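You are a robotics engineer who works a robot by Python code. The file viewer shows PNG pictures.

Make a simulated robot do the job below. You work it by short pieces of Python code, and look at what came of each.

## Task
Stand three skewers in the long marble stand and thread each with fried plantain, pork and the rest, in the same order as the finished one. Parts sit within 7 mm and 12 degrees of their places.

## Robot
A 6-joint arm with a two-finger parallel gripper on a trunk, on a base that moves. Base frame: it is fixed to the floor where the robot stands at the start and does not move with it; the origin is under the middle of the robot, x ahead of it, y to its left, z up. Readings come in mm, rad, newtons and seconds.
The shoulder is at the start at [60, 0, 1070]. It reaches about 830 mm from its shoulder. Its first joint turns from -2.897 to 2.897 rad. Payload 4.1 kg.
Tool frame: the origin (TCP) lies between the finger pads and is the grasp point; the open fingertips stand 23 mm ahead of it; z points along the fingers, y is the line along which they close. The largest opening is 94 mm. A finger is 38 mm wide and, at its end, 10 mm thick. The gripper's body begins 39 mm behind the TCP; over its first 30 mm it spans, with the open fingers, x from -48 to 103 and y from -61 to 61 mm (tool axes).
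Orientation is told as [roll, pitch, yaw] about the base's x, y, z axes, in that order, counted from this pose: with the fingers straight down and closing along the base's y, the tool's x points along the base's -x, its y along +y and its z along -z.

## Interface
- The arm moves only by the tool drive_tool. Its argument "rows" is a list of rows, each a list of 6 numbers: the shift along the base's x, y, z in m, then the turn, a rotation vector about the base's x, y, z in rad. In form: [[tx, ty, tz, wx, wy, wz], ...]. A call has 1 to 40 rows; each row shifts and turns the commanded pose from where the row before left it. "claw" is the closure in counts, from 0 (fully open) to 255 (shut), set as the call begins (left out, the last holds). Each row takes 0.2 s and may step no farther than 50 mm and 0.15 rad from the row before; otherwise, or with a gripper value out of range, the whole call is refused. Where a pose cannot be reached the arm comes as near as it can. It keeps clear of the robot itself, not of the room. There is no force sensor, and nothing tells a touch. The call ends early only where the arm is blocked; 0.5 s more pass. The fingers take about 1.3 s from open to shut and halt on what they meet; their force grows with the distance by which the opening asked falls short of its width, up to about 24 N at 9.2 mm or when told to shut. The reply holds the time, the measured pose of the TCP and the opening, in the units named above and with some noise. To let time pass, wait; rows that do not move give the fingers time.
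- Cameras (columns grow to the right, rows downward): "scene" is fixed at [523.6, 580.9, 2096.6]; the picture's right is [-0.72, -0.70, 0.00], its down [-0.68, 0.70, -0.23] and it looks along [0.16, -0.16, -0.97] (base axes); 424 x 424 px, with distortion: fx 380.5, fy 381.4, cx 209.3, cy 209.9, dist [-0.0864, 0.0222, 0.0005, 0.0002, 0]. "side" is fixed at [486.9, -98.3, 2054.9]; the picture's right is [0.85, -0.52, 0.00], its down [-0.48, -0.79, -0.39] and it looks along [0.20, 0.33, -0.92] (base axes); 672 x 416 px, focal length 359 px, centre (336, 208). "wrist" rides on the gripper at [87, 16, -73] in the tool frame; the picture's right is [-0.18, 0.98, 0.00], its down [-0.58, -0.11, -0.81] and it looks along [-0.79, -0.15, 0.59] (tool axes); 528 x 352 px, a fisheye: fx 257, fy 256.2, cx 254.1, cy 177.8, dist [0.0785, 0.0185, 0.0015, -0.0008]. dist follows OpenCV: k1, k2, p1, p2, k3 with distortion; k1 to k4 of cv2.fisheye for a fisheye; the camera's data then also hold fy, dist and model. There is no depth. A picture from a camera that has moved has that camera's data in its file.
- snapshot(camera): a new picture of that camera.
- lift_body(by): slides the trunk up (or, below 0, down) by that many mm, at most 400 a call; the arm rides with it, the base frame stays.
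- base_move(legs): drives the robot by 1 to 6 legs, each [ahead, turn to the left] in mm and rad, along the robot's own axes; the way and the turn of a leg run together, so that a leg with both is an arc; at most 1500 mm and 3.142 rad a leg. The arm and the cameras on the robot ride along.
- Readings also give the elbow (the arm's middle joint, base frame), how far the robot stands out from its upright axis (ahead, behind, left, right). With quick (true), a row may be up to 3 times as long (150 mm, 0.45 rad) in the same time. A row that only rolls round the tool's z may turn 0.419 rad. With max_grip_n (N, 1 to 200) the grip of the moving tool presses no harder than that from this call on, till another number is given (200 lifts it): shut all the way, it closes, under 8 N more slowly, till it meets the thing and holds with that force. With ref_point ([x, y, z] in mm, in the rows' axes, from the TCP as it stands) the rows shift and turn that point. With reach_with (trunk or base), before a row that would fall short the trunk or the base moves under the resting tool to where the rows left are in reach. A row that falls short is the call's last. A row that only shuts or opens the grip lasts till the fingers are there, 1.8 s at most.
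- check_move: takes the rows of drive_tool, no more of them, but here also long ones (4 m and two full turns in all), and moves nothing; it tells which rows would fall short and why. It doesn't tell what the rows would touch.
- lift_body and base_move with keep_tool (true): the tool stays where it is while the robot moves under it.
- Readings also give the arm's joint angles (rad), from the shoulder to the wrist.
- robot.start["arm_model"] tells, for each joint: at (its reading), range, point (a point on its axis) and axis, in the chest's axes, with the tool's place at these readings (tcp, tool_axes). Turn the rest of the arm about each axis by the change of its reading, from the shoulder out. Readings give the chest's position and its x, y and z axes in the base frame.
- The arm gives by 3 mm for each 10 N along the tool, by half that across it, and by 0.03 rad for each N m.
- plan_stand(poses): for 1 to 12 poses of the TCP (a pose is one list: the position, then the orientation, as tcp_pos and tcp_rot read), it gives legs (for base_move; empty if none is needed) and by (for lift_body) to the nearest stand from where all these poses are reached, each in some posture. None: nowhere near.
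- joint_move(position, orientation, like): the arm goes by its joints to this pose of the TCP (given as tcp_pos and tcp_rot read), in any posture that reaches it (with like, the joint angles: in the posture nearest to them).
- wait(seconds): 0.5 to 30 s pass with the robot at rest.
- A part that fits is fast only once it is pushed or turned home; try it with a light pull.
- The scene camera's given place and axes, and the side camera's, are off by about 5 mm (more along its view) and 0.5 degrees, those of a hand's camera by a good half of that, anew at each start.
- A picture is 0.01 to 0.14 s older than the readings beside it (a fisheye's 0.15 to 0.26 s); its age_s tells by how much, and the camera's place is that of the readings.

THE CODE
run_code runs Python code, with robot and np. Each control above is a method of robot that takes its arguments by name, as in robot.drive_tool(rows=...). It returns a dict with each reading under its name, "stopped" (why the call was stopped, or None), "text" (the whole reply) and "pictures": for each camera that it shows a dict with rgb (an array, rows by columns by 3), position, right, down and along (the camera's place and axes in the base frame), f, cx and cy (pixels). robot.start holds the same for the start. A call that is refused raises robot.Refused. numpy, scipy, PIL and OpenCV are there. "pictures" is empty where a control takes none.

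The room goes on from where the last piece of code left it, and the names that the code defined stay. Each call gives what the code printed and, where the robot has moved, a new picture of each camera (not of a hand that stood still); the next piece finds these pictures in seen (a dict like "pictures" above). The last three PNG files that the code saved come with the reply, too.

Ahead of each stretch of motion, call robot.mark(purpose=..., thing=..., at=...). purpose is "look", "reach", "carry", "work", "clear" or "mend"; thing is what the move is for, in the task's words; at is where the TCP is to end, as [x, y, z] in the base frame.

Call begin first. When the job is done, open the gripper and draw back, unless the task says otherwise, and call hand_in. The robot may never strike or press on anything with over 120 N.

Request:
begin()

```text
The code runs in /workdir/runs/start0.
time_s: 0.0
tcp_pos: [400.1, -158.6, 1182.3]
tcp_rot: [-0.004, -0.002, -0.001]
finger_gap: 94.0
joint angles: [0.438, 0.002, 0.0, 1.744, -0.002, 1.395, -0.436]
elbow: [93.0, -15.5, 1383.2]
trunk travel left (down, up): [-500.0, 90.0]
robot x, y, heading: [1.6, 1.0, -0.001]
stands out: [449.0, 255.0, 279.0, 268.0]
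chest position: [0.6, -0.3, 1069.8]
chest axes: [[1.0, 0.0, 0.0], [0.0, 1.0, 0.0], [0.0, 0.0, 1.0]]
at 0 s; pictures: scene, wrist, side
```

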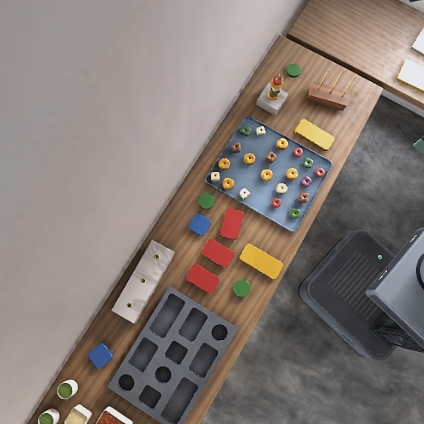

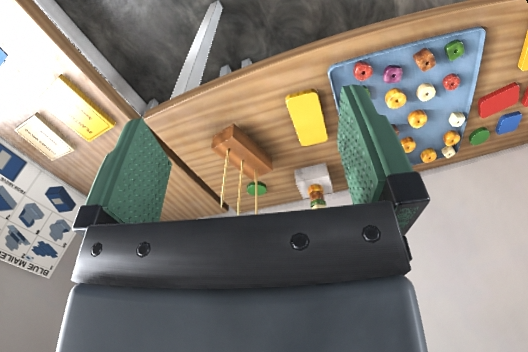

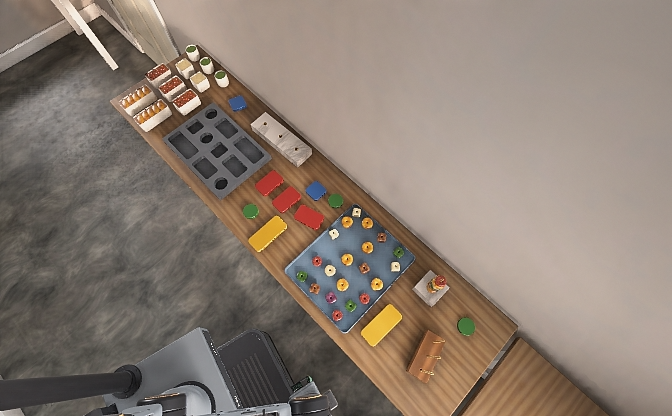

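```python
import numpy as np, cv2, json
from PIL import Image
s=robot.start
for k,v in s.items():
    if k!='pictures': print(k, v)
for c,p in s['pictures'].items():
    print(c,{k:(v if k!='rgb' else v.shape) for k,v in p.items()})
def crop(rgb,x0,y0,x1,y1,sc,name):
    im=Image.fromarray(rgb[y0:y1,x0:x1]).resize(((x1-x0)*sc,(y1-y0)*sc),Image.LANCZOS); im.save(name)
P=s['pictures']
crop(P['scene']['rgb'],190,40,380,240,6,'a.png')
crop(P['side']['rgb'],270,190,490,400,5,'b.png')
crop(P['wrist']['rgb'],190,20,528,240,4,'c.png')
import os; print(os.getcwd(), os.listdir('.'))
```

```text
stopped None
text time_s: 0.0
tcp_pos: [400.1, -158.6, 1182.3]
tcp_rot: [-0.004, -0.002, -0.001]
finger_gap: 94.0
joint angles: [0.438, 0.002, 0.0, 1.744, -0.002, 1.395, -0.436]
elbow: [93.0, -15.5, 1383.2]
trunk travel left (down, up): [-500.0, 90.0]
robot x, y, heading: [1.6, 1.0, -0.001]
stands out: [449.0, 255.0, 279.0, 268.0]
chest position: [0.6, -0.3, 1069.8]
chest axes: [[1.0, 0.0, 0.0], [0.0, 1.0, 0.0], [0.0, 0.0, 1.0]]
time_s 0.0
tcp_pos [400.1, -158.6, 1182.3]
tcp_rot [-0.004, -0.002, -0.001]
finger_gap 94.0
joint angles [0.438, 0.002, 0.0, 1.744, -0.002, 1.395, -0.436]
elbow [93.0, -15.5, 1383.2]
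trunk travel left (down, up) [-500.0, 90.0]
robot x, y, heading [1.6, 1.0, -0.001]
stands out [449.0, 255.0, 279.0, 268.0]
chest position [0.6, -0.3, 1069.8]
chest axes [[1.0, 0.0, 0.0], [0.0, 1.0, 0.0], [0.0, 0.0, 1.0]]
arm_model {'at': [0.43755, 0.00157, 0.0, 1.74306, -0.00227, 1.39539, -0.43563], 'range': [[-2.86234, 2.86234], [-1.46608, 2.05949], [0.0, 0.0], [0.03491, 2.56563], [-2.86234, 2.86234], [-2.00713, 2.00713], [-3.00197, 3.00197]], 'point': [[60.0, 0.0, -160.8], [60.0, 0.0, 0.1], [60.2, -0.1, 93.7], [93.3, -15.6, 312.2], [195.1, -63.2, 329.2], [399.5, -158.8, 289.6], [399.5, -159.0, 219.6]], 'axis': [[0.0, 0.0, -1.0], [0.4236, 0.9058, 0.0], [0.0, 0.0, 0.0], [0.4236, 0.9058, 0.0], [0.8922, -0.4173, -0.173], [0.4233, 0.906, -0.0021], [0.0005, -0.0026, -1.0]], 'slides': [False, False, False, False, False, False, False], 'tcp': [399.6, -159.3, 112.6], 'tool_axes': [[-1.0, 0.0014, -0.0005], [0.0014, 1.0, -0.0026], [0.0005, -0.0026, -1.0]]}
scene {'position': array([ 523.6,  580.9, 2096.6]), 'right': array([-0.7181, -0.6959,  0.    ]), 'down': array([-0.678 ,  0.6997, -0.2251]), 'along': array([ 0.1566, -0.1616, -0.9743]), 'f': 380.5, 'cx': 209.3, 'cy': 209.9, 'fy': 381.4, 'dist': array([-0.0864,  0.0222,  0.0005,  0.0002,  0.    ]), 'model': 'radial', 'age_s': 0.02, 'rgb': (424, 424, 3)}
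wrist {'position': array([ 312.1, -142.8, 1256. ]), 'right': array([ 0.1867,  0.9824, -0.0023]), 'down': array([ 0.5803, -0.1084,  0.8071]), 'along': array([ 0.7926, -0.1521, -0.5904]), 'f': 257.0, 'cx': 254.1, 'cy': 177.8, 'fy': 256.2, 'dist': array([ 0.0785,  0.0185,  0.0015, -0.0008]), 'model': 'fisheye', 'age_s': 0.253, 'rgb': (352, 528, 3)}
side {'position': array([ 486.9,  -98.3, 2054.9]), 'right': array([ 0.853 , -0.5219,  0.    ]), 'down': array([-0.4813, -0.7865, -0.3871]), 'along': array([ 0.202 ,  0.3302, -0.922 ]), 'f': 359.1, 'cx': 336.0, 'cy': 208.0, 'age_s': 0.02, 'rgb': (416, 672, 3)}
/workdir/runs/start0 ['now.json', '.link', '.new', 'a.png', '.mark', 'c.png', '.shown', 'printed.txt', 'pics', 'b.png']
at 0 s; pictures: a.png, b.png, c.png
```

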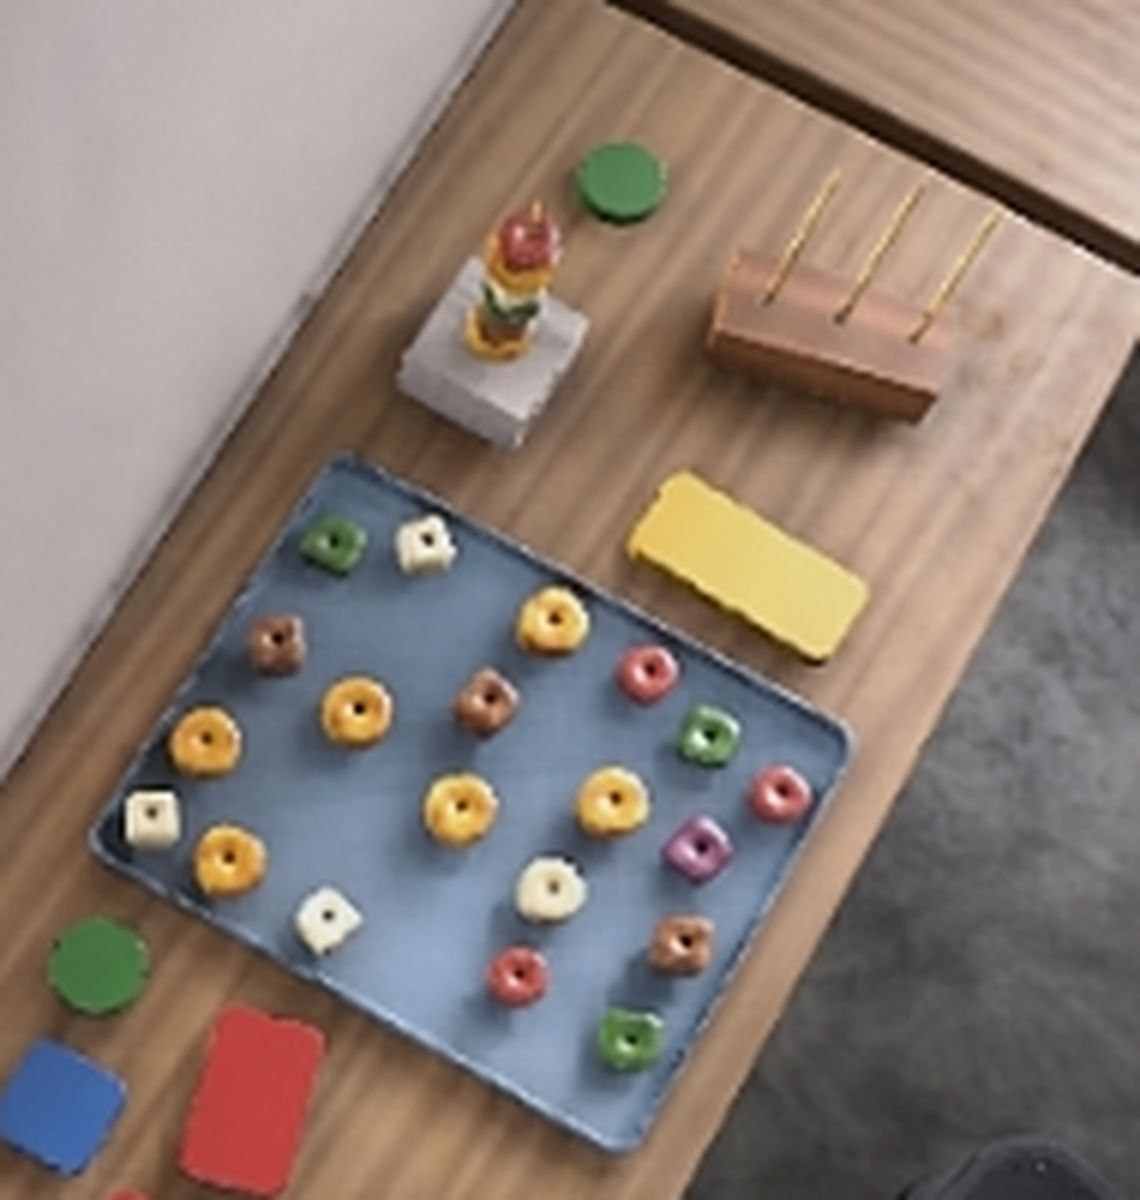

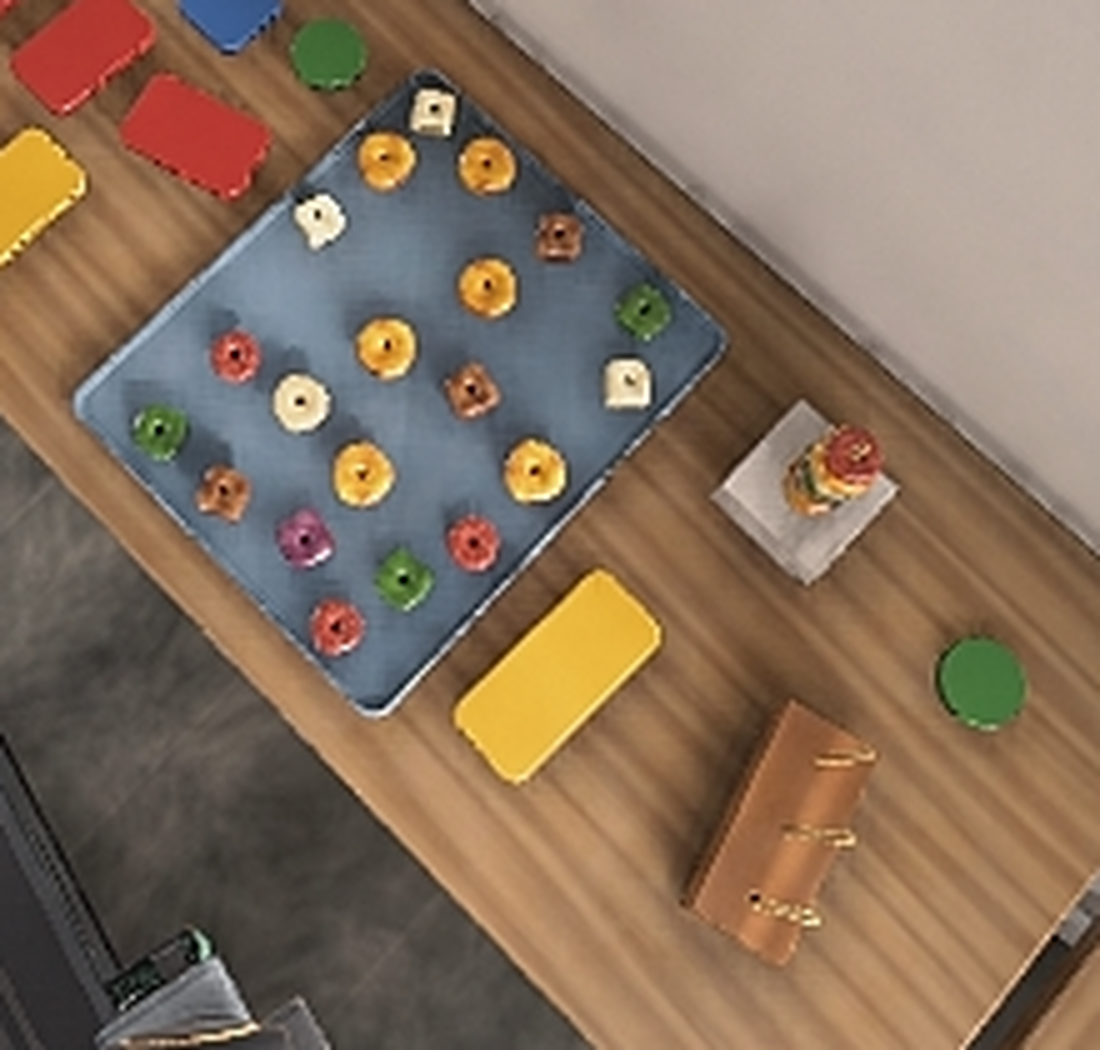

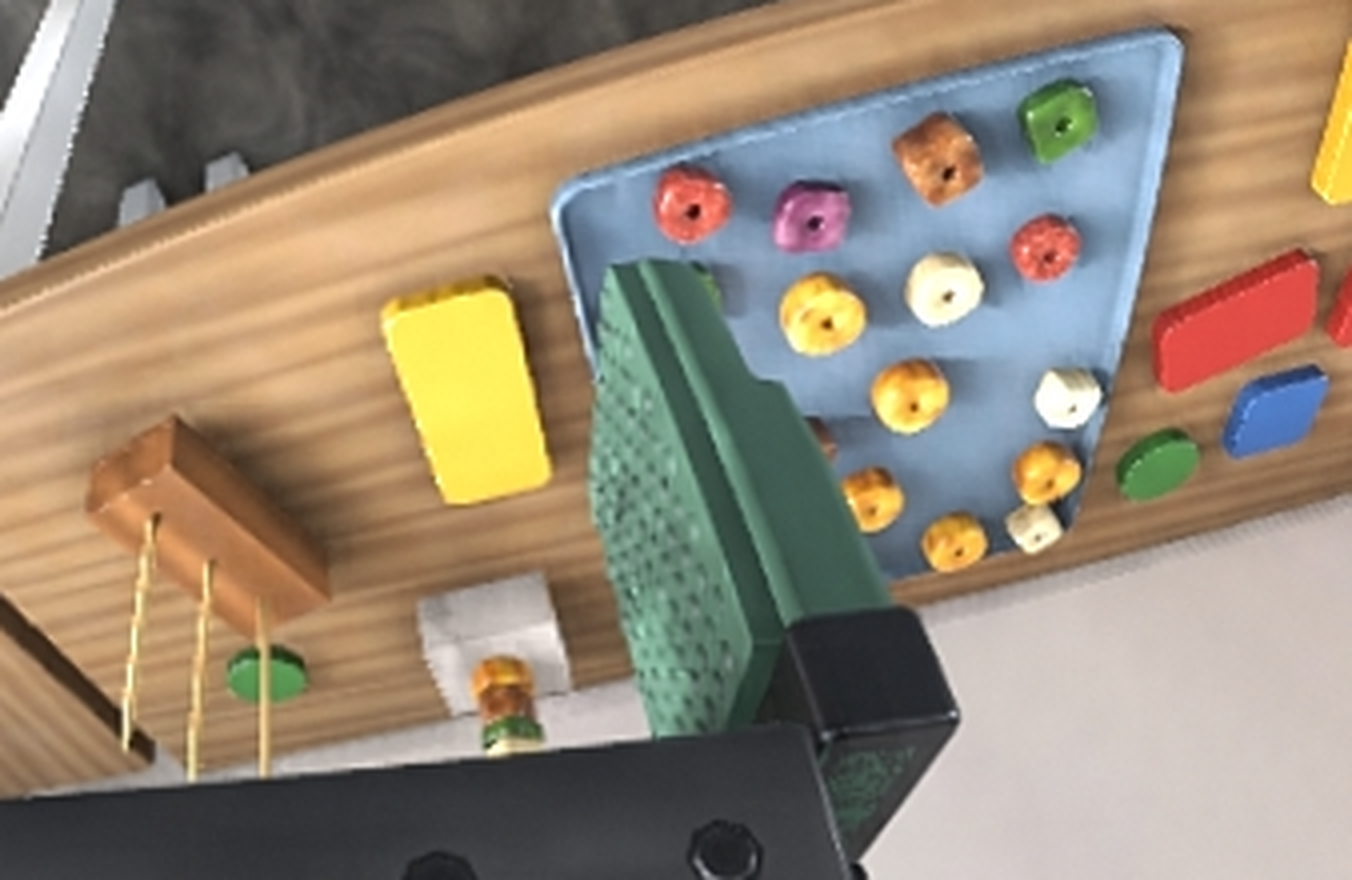

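```python
lib = r'''
import numpy as np, cv2
from PIL import Image, ImageDraw
from scipy.spatial.transform import Rotation as Rot
from scipy.optimize import least_squares
def cam_R(p):
    R=np.array([p['right'],p['down'],p['along']],float)
    U,_,Vt=np.linalg.svd(R); return U@Vt
def project(p,X):
    X=np.atleast_2d(np.asarray(X,float))
    c=(X-np.asarray(p['position']))@cam_R(p).T
    fx=p['f']; fy=p.get('fy',fx); m=p.get('model',None)
    if m=='fisheye':
        k=p['dist']; r=np.hypot(c[:,0],c[:,1]); th=np.arctan2(r,c[:,2])
        td=th*(1+k[0]*th**2+k[1]*th**4+k[2]*th**6+k[3]*th**8)
        s=td/np.maximum(r,1e-9); x=c[:,0]*s; y=c[:,1]*s
    else:
        x=c[:,0]/c[:,2]; y=c[:,1]/c[:,2]
        if 'dist' in p:
            k1,k2,p1,p2,k3=p['dist']; r2=x*x+y*y; d=1+k1*r2+k2*r2**2+k3*r2**3
            x,y=x*d+2*p1*x*y+p2*(r2+2*x*x), y*d+p1*(r2+2*y*y)+2*p2*x*y
    return np.stack([fx*x+p['cx'],fy*y+p['cy']],1)
def ray(p,uv):
    uv=np.atleast_2d(np.asarray(uv,float))
    fx=p['f']; fy=p.get('fy',fx); m=p.get('model',None)
    x=(uv[:,0]-p['cx'])/fx; y=(uv[:,1]-p['cy'])/fy
    if m=='fisheye':
        k=p['dist']; td=np.hypot(x,y); th=td.copy()
        for _ in range(30):
            f=th*(1+k[0]*th**2+k[1]*th**4+k[2]*th**6+k[3]*th**8)-td
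            df=1+3*k[0]*th**2+5*k[1]*th**4+7*k[2]*th**6+9*k[3]*th**8
            th-=f/df
        s=np.sin(th)/np.maximum(td,1e-9); d=np.stack([x*s,y*s,np.cos(th)],1)
    else:
        if 'dist' in p:
            k1,k2,p1,p2,k3=p['dist']; x0,y0=x.copy(),y.copy()
            for _ in range(30):
                r2=x*x+y*y; dd=1+k1*r2+k2*r2**2+k3*r2**3
                x,y=(x0-2*p1*x*y-p2*(r2+2*x*x))/dd,(y0-p1*(r2+2*y*y)-2*p2*x*y)/dd
        d=np.stack([x,y,np.ones_like(x)],1); d/=np.linalg.norm(d,axis=1)[:,None]
    return d@cam_R(p)
def on_z(p,uv,z):
    d=ray(p,uv); o=np.asarray(p['position'],float)
    t=(z-o[2])/d[:,2]; return o+d*t[:,None]
def tri(obs):
    A=np.zeros((3,3)); b=np.zeros(3); L=[]
    for p,uv in obs:
        d=ray(p,uv)[0]; o=np.asarray(p['position'],float); M=np.eye(3)-np.outer(d,d); A+=M; b+=M@o; L.append((M,o))
    X=np.linalg.solve(A,b)
    return X,[float(np.linalg.norm(M@(X-o))) for M,o in L]
def crop(rgb,x0,y0,x1,y1,sc,name=None,pts=None,grid=0,resample=Image.BICUBIC):
    rgb=np.clip(rgb,0,255).astype(np.uint8)
    im=Image.fromarray(rgb).crop((x0,y0,x1,y1)).resize(((x1-x0)*sc,(y1-y0)*sc),resample)
    d=ImageDraw.Draw(im)
    if grid:
        for x in range((x0//grid+1)*grid,x1,grid):
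            X=(x-x0+.5)*sc; d.line([X,0,X,6],fill=(255,255,255)); d.text((X+2,4),str(x),fill=(255,255,0))
        for y in range((y0//grid+1)*grid,y1,grid):
            Y=(y-y0+.5)*sc; d.line([0,Y,6,Y],fill=(255,255,255)); d.text((8,Y-5),str(y),fill=(255,255,0))
    if pts is not None:
        for q in np.atleast_2d(pts):
            X=(q[0]-x0+.5)*sc; Y=(q[1]-y0+.5)*sc
            d.ellipse([X-1.5,Y-1.5,X+1.5,Y+1.5],fill=(0,255,255))
    if name: im.save(name)
    return im
def hcat(ims,name):
    W=sum(i.width for i in ims); H=max(i.height for i in ims); o=Image.new('RGB',(W,H)); x=0
    for i in ims: o.paste(i,(x,0)); x+=i.width
    if name: o.save(name)
    return o
def vcat(ims,name):
    H=sum(i.height for i in ims); W=max(i.width for i in ims); o=Image.new('RGB',(W,H)); y=0
    for i in ims: o.paste(i,(0,y)); y+=i.height
    if name: o.save(name)
    return o
R0=np.diag([-1.,1.,-1.])
def toolR(rpy): return Rot.from_euler('xyz',rpy).as_matrix()@R0
def toRPY(R): return Rot.from_matrix(R@R0.T).as_euler('xyz')
'''
open('lib.py','w').write(lib); exec(lib)
np.set_printoptions(precision=2,suppress=True,linewidth=160)
def avg(cam,n=8):
    ps=[];rs=[]
    for i in range(n):
        r=robot.snapshot(camera=cam); ps.append(r['pictures'][cam]); rs.append(r)
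    p=dict(ps[-1]); p['rgb']=np.mean([q['rgb'].astype(float) for q in ps],0)
    for k in ['position','right','down','along']: p[k]=np.mean([q[k] for q in ps],0)
    p['all']=ps; p['rs']=rs
    return p
S0=avg('scene'); D0=avg('side'); W0=avg('wrist')
print(W0['rs'][-1]['text'])
print([q['position'] for q in W0['all']]); print([q['along'] for q in W0['all']])
print(np.std([q['rgb'].astype(float) for q in S0['all']],0).mean(),np.std([q['rgb'].astype(float) for q in D0['all']],0).mean(),np.std([q['rgb'].astype(float) for q in W0['all']],0).mean())
hcat([crop(S0['rgb'],250,60,300,120,12,grid=10),crop(D0['rgb'],405,260,460,315,12,grid=10)],'a.png')
hcat([crop(S0['rgb'],105,235,180,330,9,grid=10),crop(D0['rgb'],245,105,320,175,9,grid=10)],'b.png')
hcat([crop(S0['rgb'],300,60,365,115,10,grid=10),crop(D0['rgb'],400,325,455,390,10,grid=10)],'c.png')
```

```text
taken
[array([ 312.1, -142.8, 1256. ]), array([ 312.1, -142.8, 1256. ]), array([ 312.1, -142.8, 1256. ]), array([ 312.1, -142.8, 1256. ]), array([ 312.1, -142.8, 1256. ]), array([ 312.1, -142.8, 1256. ]), array([ 312.1, -142.8, 1256. ]), array([ 312.1, -142.8, 1256. ])]
[array([ 0.79, -0.15, -0.59]), array([ 0.79, -0.15, -0.59]), array([ 0.79, -0.15, -0.59]), array([ 0.79, -0.15, -0.59]), array([ 0.79, -0.15, -0.59]), array([ 0.79, -0.15, -0.59]), array([ 0.79, -0.15, -0.59]), array([ 0.79, -0.15, -0.59])]
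0.6909475631304005 0.6907361049411542 4.508011193244176
at 0 s; pictures: a.png, b.png, c.png
```

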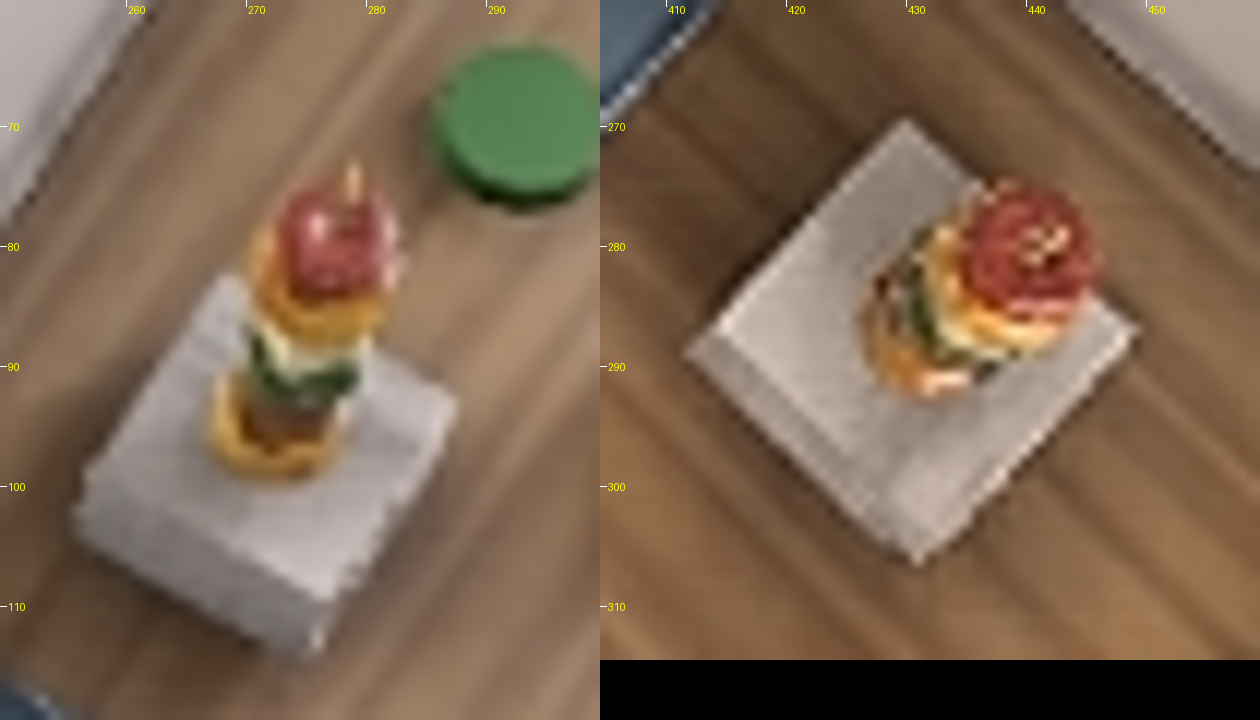

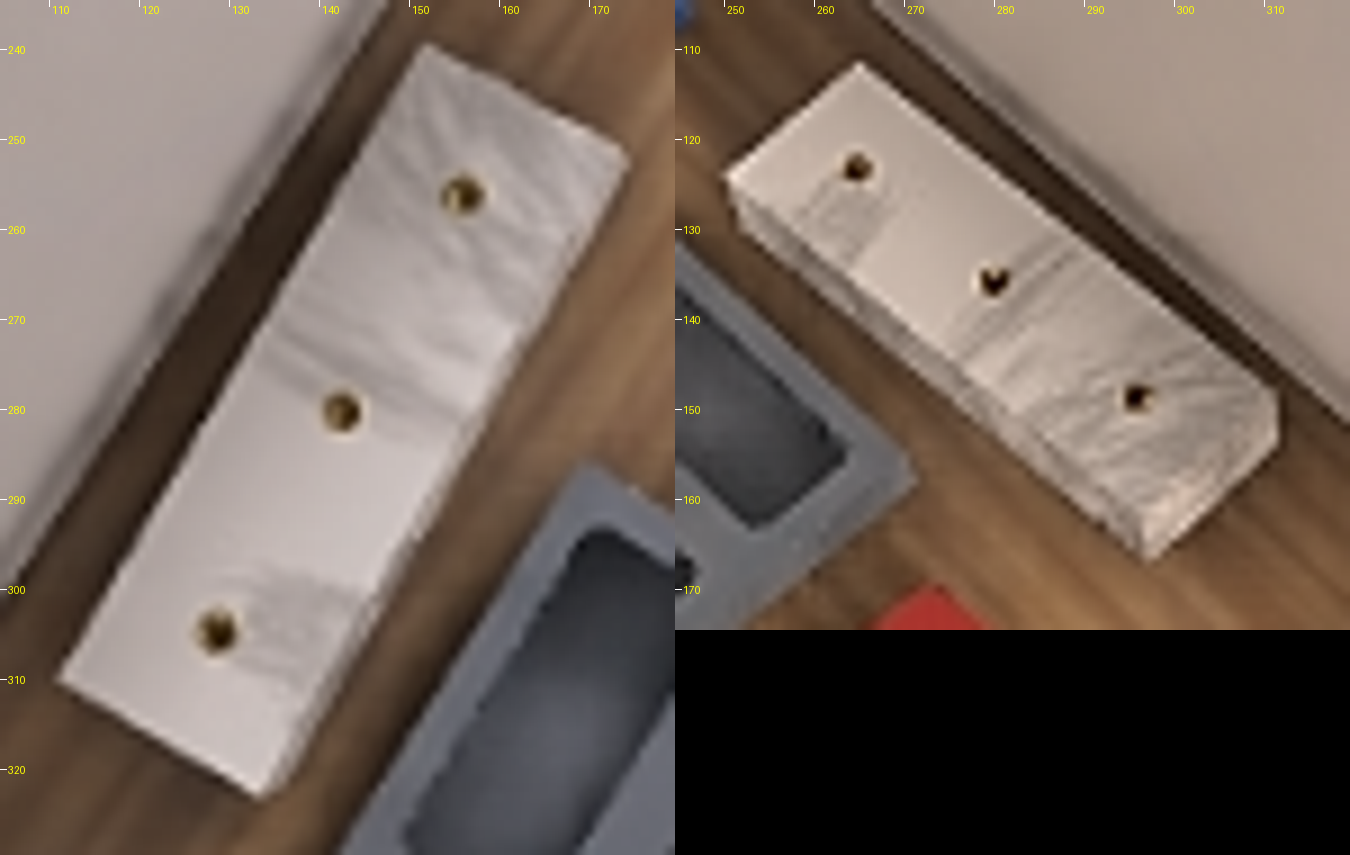

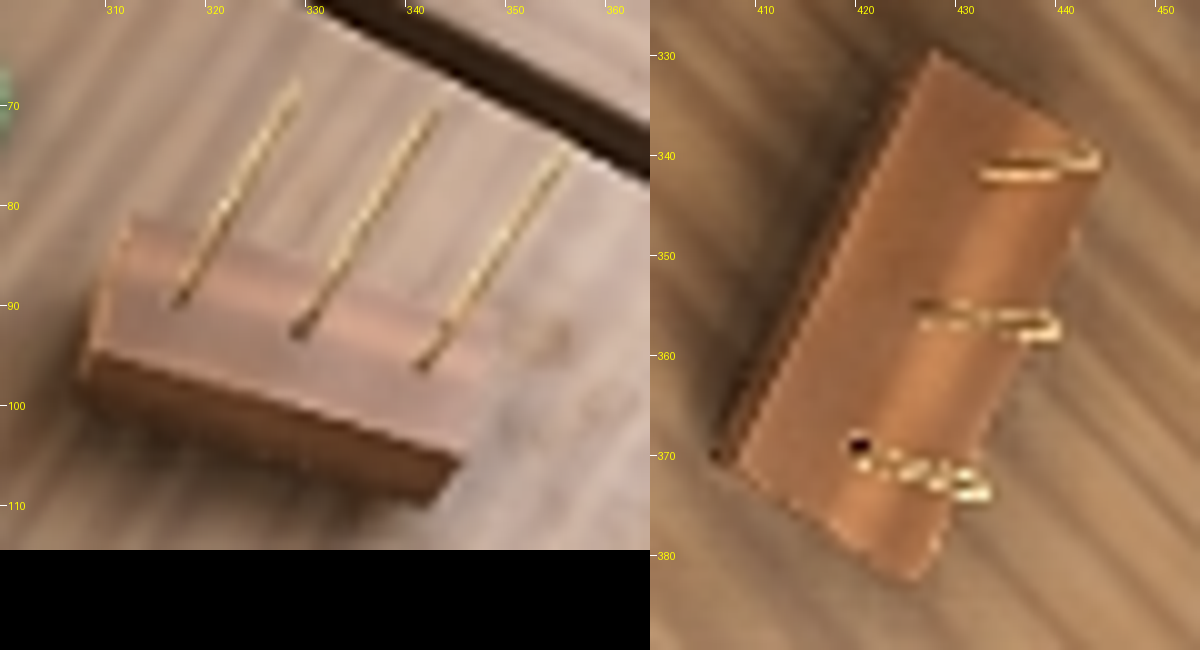

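```python
def darkspot(rgb,uv,r=1.6,sig=None):
    g=rgb.astype(float).sum(2)/3
    u,v=uv
    x0,y0=int(round(u)),int(round(v))
    sub=g[y0-1:y0+2,x0-1:x0+2]; j=np.unravel_index(sub.argmin(),sub.shape); x0+=j[1]-1; y0+=j[0]-1
    R=int(np.ceil(r))+0
    ys,xs=np.mgrid[y0-R:y0+R+1,x0-R:x0+R+1]; sub=g[y0-R:y0+R+1,x0-R:x0+R+1]
    d=np.hypot(xs-x0,ys-y0); bg=np.percentile(sub[d>=R-0.1],50)
    w=np.clip(bg-sub,0,None)*(d<=r); w=np.clip(w-0.15*w.max(),0,None)
    return np.array([(w*xs).sum()/w.sum(),(w*ys).sum()/w.sum()])
# coordinates from enlarged pictures
sc={'G1':(337,541),'W1':(428,539),'P1':(280,637),'O1':(555,618),'R1':(651,668),'P2':(490,698),'O2':(359,709),'O3':(207,739),'G2':(711,735),'R2':(784,794),'O4':(616,798),'O5':(463,806),'W2':(153,812),'O6':(230,857),'X1':(702,846),'X2':(554,887),'W3':(329,915),'P3':(686,941),'R3':(520,974),'G3':(632,1039)}
sd={'G1':(645,309),'W1':(630,381),'P1':(560,235),'O1':(535,471),'R1':(476,543),'P2':(472,389),'O2':(488,286),'O3':(487,164),'G2':(404,579),'R2':(338,626),'O4':(363,474),'O5':(387,345),'W2':(435,108),'O6':(385,158),'X1':(305,539),'X2':(301,401),'W3':(318,214),'P3':(224,490),'R3':(236,354),'G3':(160,428)}
wr={'R2':(693,212),'X1':(815,223),'P3':(948,173),'G3':(1062,124),'R3':(1049,257),'X2':(948,296),'O4':(827,323),'O5':(914,404),'W3':(1073,407),'O6':(1052,480),'W2':(1038,537),'O3':(958,550),'O2':(875,507)}
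obsS={k:darkspot(S0['rgb'],(190+v[0]/6-.5,40+v[1]/6-.5)) for k,v in sc.items()}
obsD={k:darkspot(D0['rgb'],(270+v[0]/5-.5,190+v[1]/5-.5)) for k,v in sd.items()}
obsW={k:darkspot(W0['rgb'],(190+v[0]/4-.5,20+v[1]/4-.5),r=2.2) for k,v in wr.items()}
for k in sc:
    X,e=tri([(S0,obsS[k]),(D0,obsD[k])])
    t=''
    if k in wr:
        X2,e2=tri([(S0,obsS[k]),(W0,obsW[k])]); X3,e3=tri([(D0,obsD[k]),(W0,obsW[k])]); t=f'{X2} {np.round(e2,1)} {X3} {np.round(e3,1)}'
    print(k,X,np.round(e,1),t)
def px(x0,y0,sc,X,Y,off=0): return np.array([x0+(X-off)/sc-.5,y0+Y/sc-.5])
HS={'H1':px(105,235,9,462,195),'H2':px(105,235,9,342,412),'H3':px(105,235,9,218,633)}
HD={'H1':px(245,105,9,1137,397,675),'H2':px(245,105,9,994,281,675),'H3':px(245,105,9,857,167,675)}
for k in HS: print(k,tri([(S0,HS[k]),(D0,HD[k])]))
for n,a,b in [('c1',(425,43),(1275,397)),('c2',(628,153),(1143,525)),('c3',(262,797),(724,175)),('c4',(57,680),(860,60))]:
    print(n,tri([(S0,px(105,235,9,*a)),(D0,px(245,105,9,*b,675))]))
for n,a,b in [('K1b',(180,300),(982,172)),('K2b',(300,332),(920,310)),('K3b',(423,365),(860,446)),('K1t',(299,82),(1102,160)),('K2t',(437,108),(1060,330)),('K3t',(573,143),(990,492))]:
    print(n,tri([(S0,px(300,60,10,*a)),(D0,px(400,325,10,*b,650))]))
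for n,a,b in [('Mtip',(355,162),(1058,235)),('Mred',(340,225),(1033,248)),('m1',(225,272),(1140,328)),('m2',(458,403),(925,545)),('m3',(325,600),(720,325)),('m4',(85,472),(905,118)),('m3b',(315,660),(685,352))]:
    print(n,tri([(S0,px(250,60,12,*a)),(D0,px(405,260,12,*b,600))]))
crop(W0['rgb'],200,110,360,220,8,'a.png',grid=10)
crop(W0['rgb'],320,20,500,175,7,'b.png',grid=10,pts=list(obsW.values()))
```

```text
G1 [839.37  78.98 862.44] [6.8 6.8] 
W1 [799.67  43.23 869.3 ] [7.4 7.4] 
P1 [817.01 151.94 876.13] [6.1 6.1] 
O1 [713.06  27.15 866.77] [6.8 6.8] 
R1 [653.44   9.2  861.6 ] [7.1 7.1] 
P2 [705.83  93.14 875.48] [6.2 6.2] 
O2 [756.29 148.63 869.68] [6.3 6.3] [758.79 141.04 872.96] [12.7 12.7] [764.38 139.9  877.56] [7.6 7.6]
O3 [804.92 222.61 870.43] [5.3 5.3] [807.93 215.7  874.07] [12. 12.] [811.63 213.73 879.4 ] [7.3 7.3]
G2 [602.76  13.58 858.12] [7.1 7.1] 
R2 [549.97  11.27 860.41] [6.5 6.5] [552.67   6.49 867.24] [12.1 12.1] [558.24   4.26 872.64] [6. 6.]
O4 [615.66  84.48 864.76] [6.4 6.4] [618.08  79.64 872.04] [12.1 12.1] [623.61  77.12 876.76] [5.9 5.9]
O5 [675.79 149.49 865.64] [6.2 6.2] [678.51 143.74 871.62] [12.3 12.3] [683.63 141.37 876.46] [6.5 6.5]
W2 [796.64 276.74 871.2 ] [4.9 4.9] [800.3  270.23 875.07] [11.9 11.9] [803.24 267.61 880.67] [7.3 7.3]
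O6 [747.6  264.95 868.55] [4.6 4.6] [751.88 258.73 872.92] [12. 12.] [754.25 255.55 879.06] [7.4 7.4]
X1 [561.57  68.86 857.61] [6.3 6.3] [564.48  64.87 865.1 ] [11.7 11.7] [569.86  62.07 870.1 ] [5.4 5.4]
X2 [606.31 148.37 862.61] [5.9 5.9] [609.66 143.56 868.28] [11.8 11.8] [614.68 141.06 872.8 ] [6. 6.]
W3 [683.88 252.21 872.18] [5.2 5.2] [688.12 246.04 874.09] [11.7 11.7] [692.53 244.6  878.19] [7.1 7.1]
P3 [531.62 122.15 870.28] [6.3 6.3] [535.32 118.18 876.13] [11.8 11.8] [540.99 115.61 880.21] [5.5 5.5]
R3 [585.61 198.81 862.35] [5.4 5.4] [589.89 194.26 867.17] [11.6 11.6] [594.27 191.47 871.84] [6.2 6.2]
G3 [516.09 181.73 857.7 ] [5.9 5.9] [520.24 178.51 863.48] [11.3 11.3] [525.46 175.4  867.58] [5.1 5.1]
H1 (array([737.56, 606.74, 888.4 ]), [2.4245983429748685, 2.4245983429748086])
H2 (array([713.38, 688.95, 888.88]), [2.4034890039971404, 2.4034890039969374])
H3 (array([689.92, 771.37, 889.62]), [2.57058621544944, 2.570586215449808])
c1 (array([787.19, 578.17, 885.29]), [3.0824264073968477, 3.082426407396652])
c2 (array([708.95, 554.99, 882.16]), [4.442659007771719, 4.4426590077716455])
c3 (array([639.3 , 798.96, 888.12]), [2.3049795938993105, 2.304979593899452])
c4 (array([717.72, 821.8 , 889.1 ]), [1.9314350373705136, 1.9314350373706104])
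K1b (array([ 756.1 , -210.76,  883.09]), [8.162353267753174, 8.162353267753007])
K2b (array([ 716.86, -232.38,  881.84]), [7.8891054275474595, 7.8891054275473005])
K3b (array([ 677.55, -252.74,  883.76]), [8.95869927708783, 8.958699277087952])
K1t (array([ 753.86, -212.14, 1019.07]), [7.737119540032788, 7.737119540033123])
K2t (array([ 717.51, -240.28, 1015.25]), [9.030176324464131, 9.03017632446402])
K3t (array([ 677.45, -261.87, 1015.65]), [9.065096212357021, 9.065096212357112])
Mtip (array([ 853.9 ,  -77.75, 1022.27]), [5.067021220764669, 5.0670212207646115])
Mred (array([853.79, -76.37, 996.54]), [7.130426544865443, 7.130426544865289])
m1 (array([ 901.94, -106.01,  886.72]), [8.961306024380256, 8.961306024380221])
m2 (array([ 820.94, -121.6 ,  885.74]), [6.463659721272884, 6.463659721272888])
m3 (array([808.32, -46.49, 883.46]), [7.799911528352969, 7.799911528353006])
m4 (array([885.71, -27.47, 884.39]), [6.998370565124701, 6.998370565124871])
m3b (array([804.69, -46.02, 851.23]), [7.834568852114925, 7.83456885211493])
at 0 s; pictures: a.png, b.png
```

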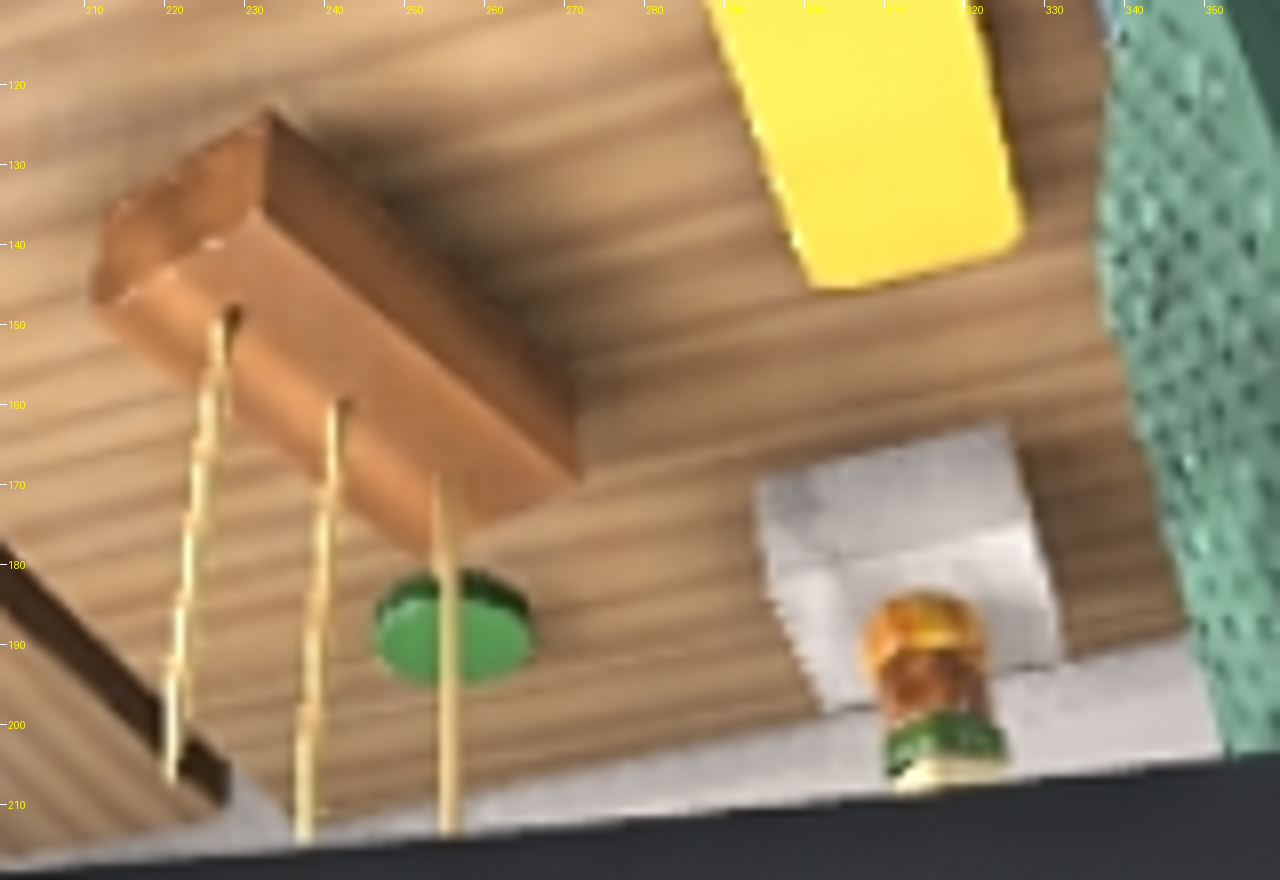

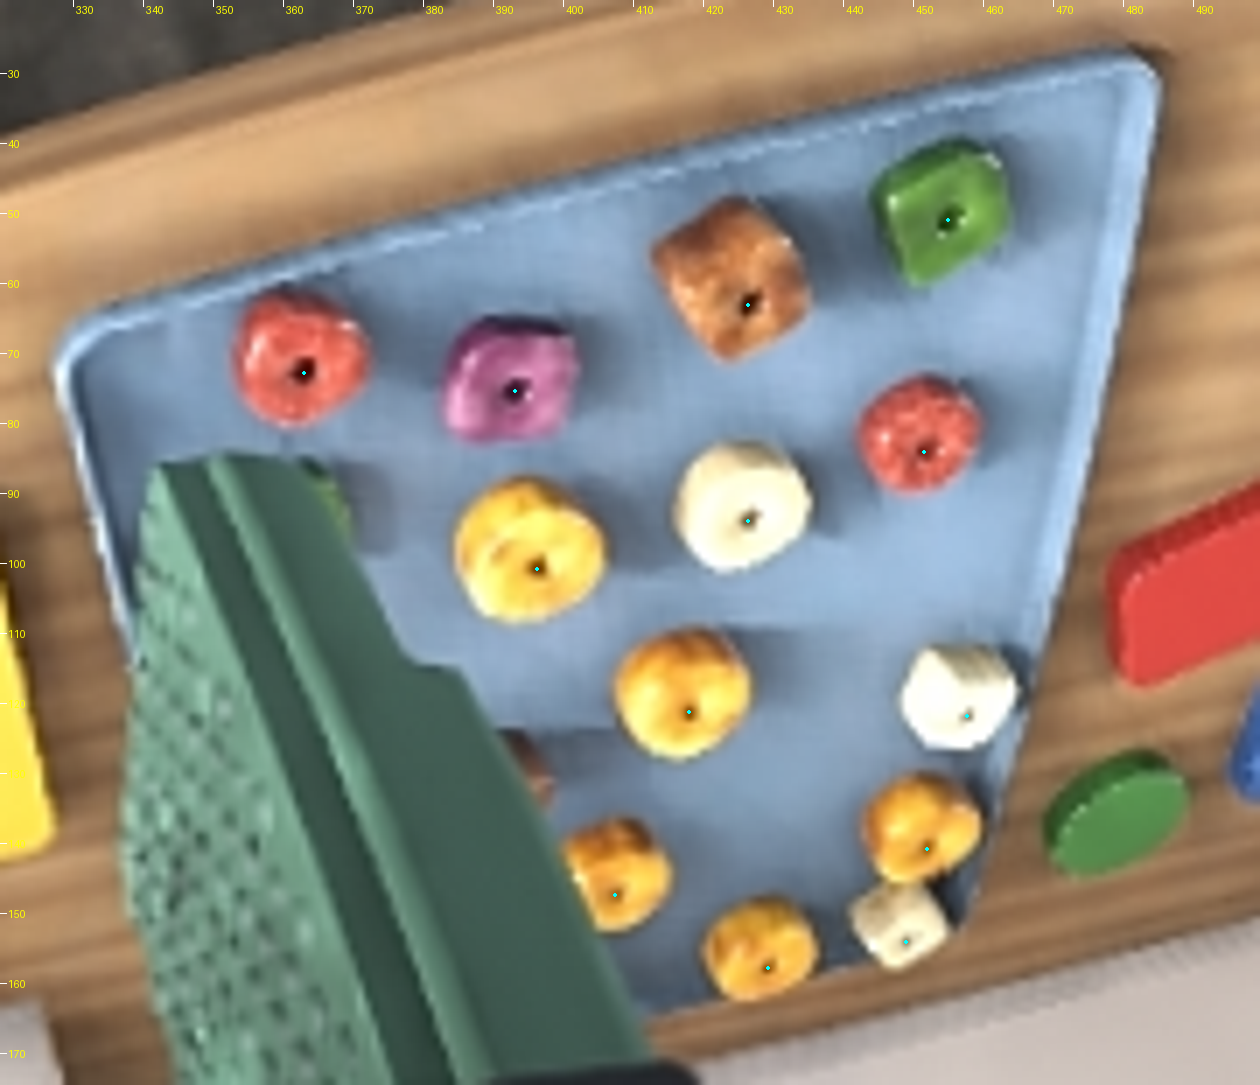

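```python
crop(W0['rgb'],0,0,528,352,3,'a.png',grid=50)
crop(S0['rgb'],0,0,424,424,3,'b.png',grid=50)
crop(D0['rgb'],0,0,672,416,2,'c.png',grid=50)
```

```text
at 0 s; pictures: a.png, b.png, c.png
```

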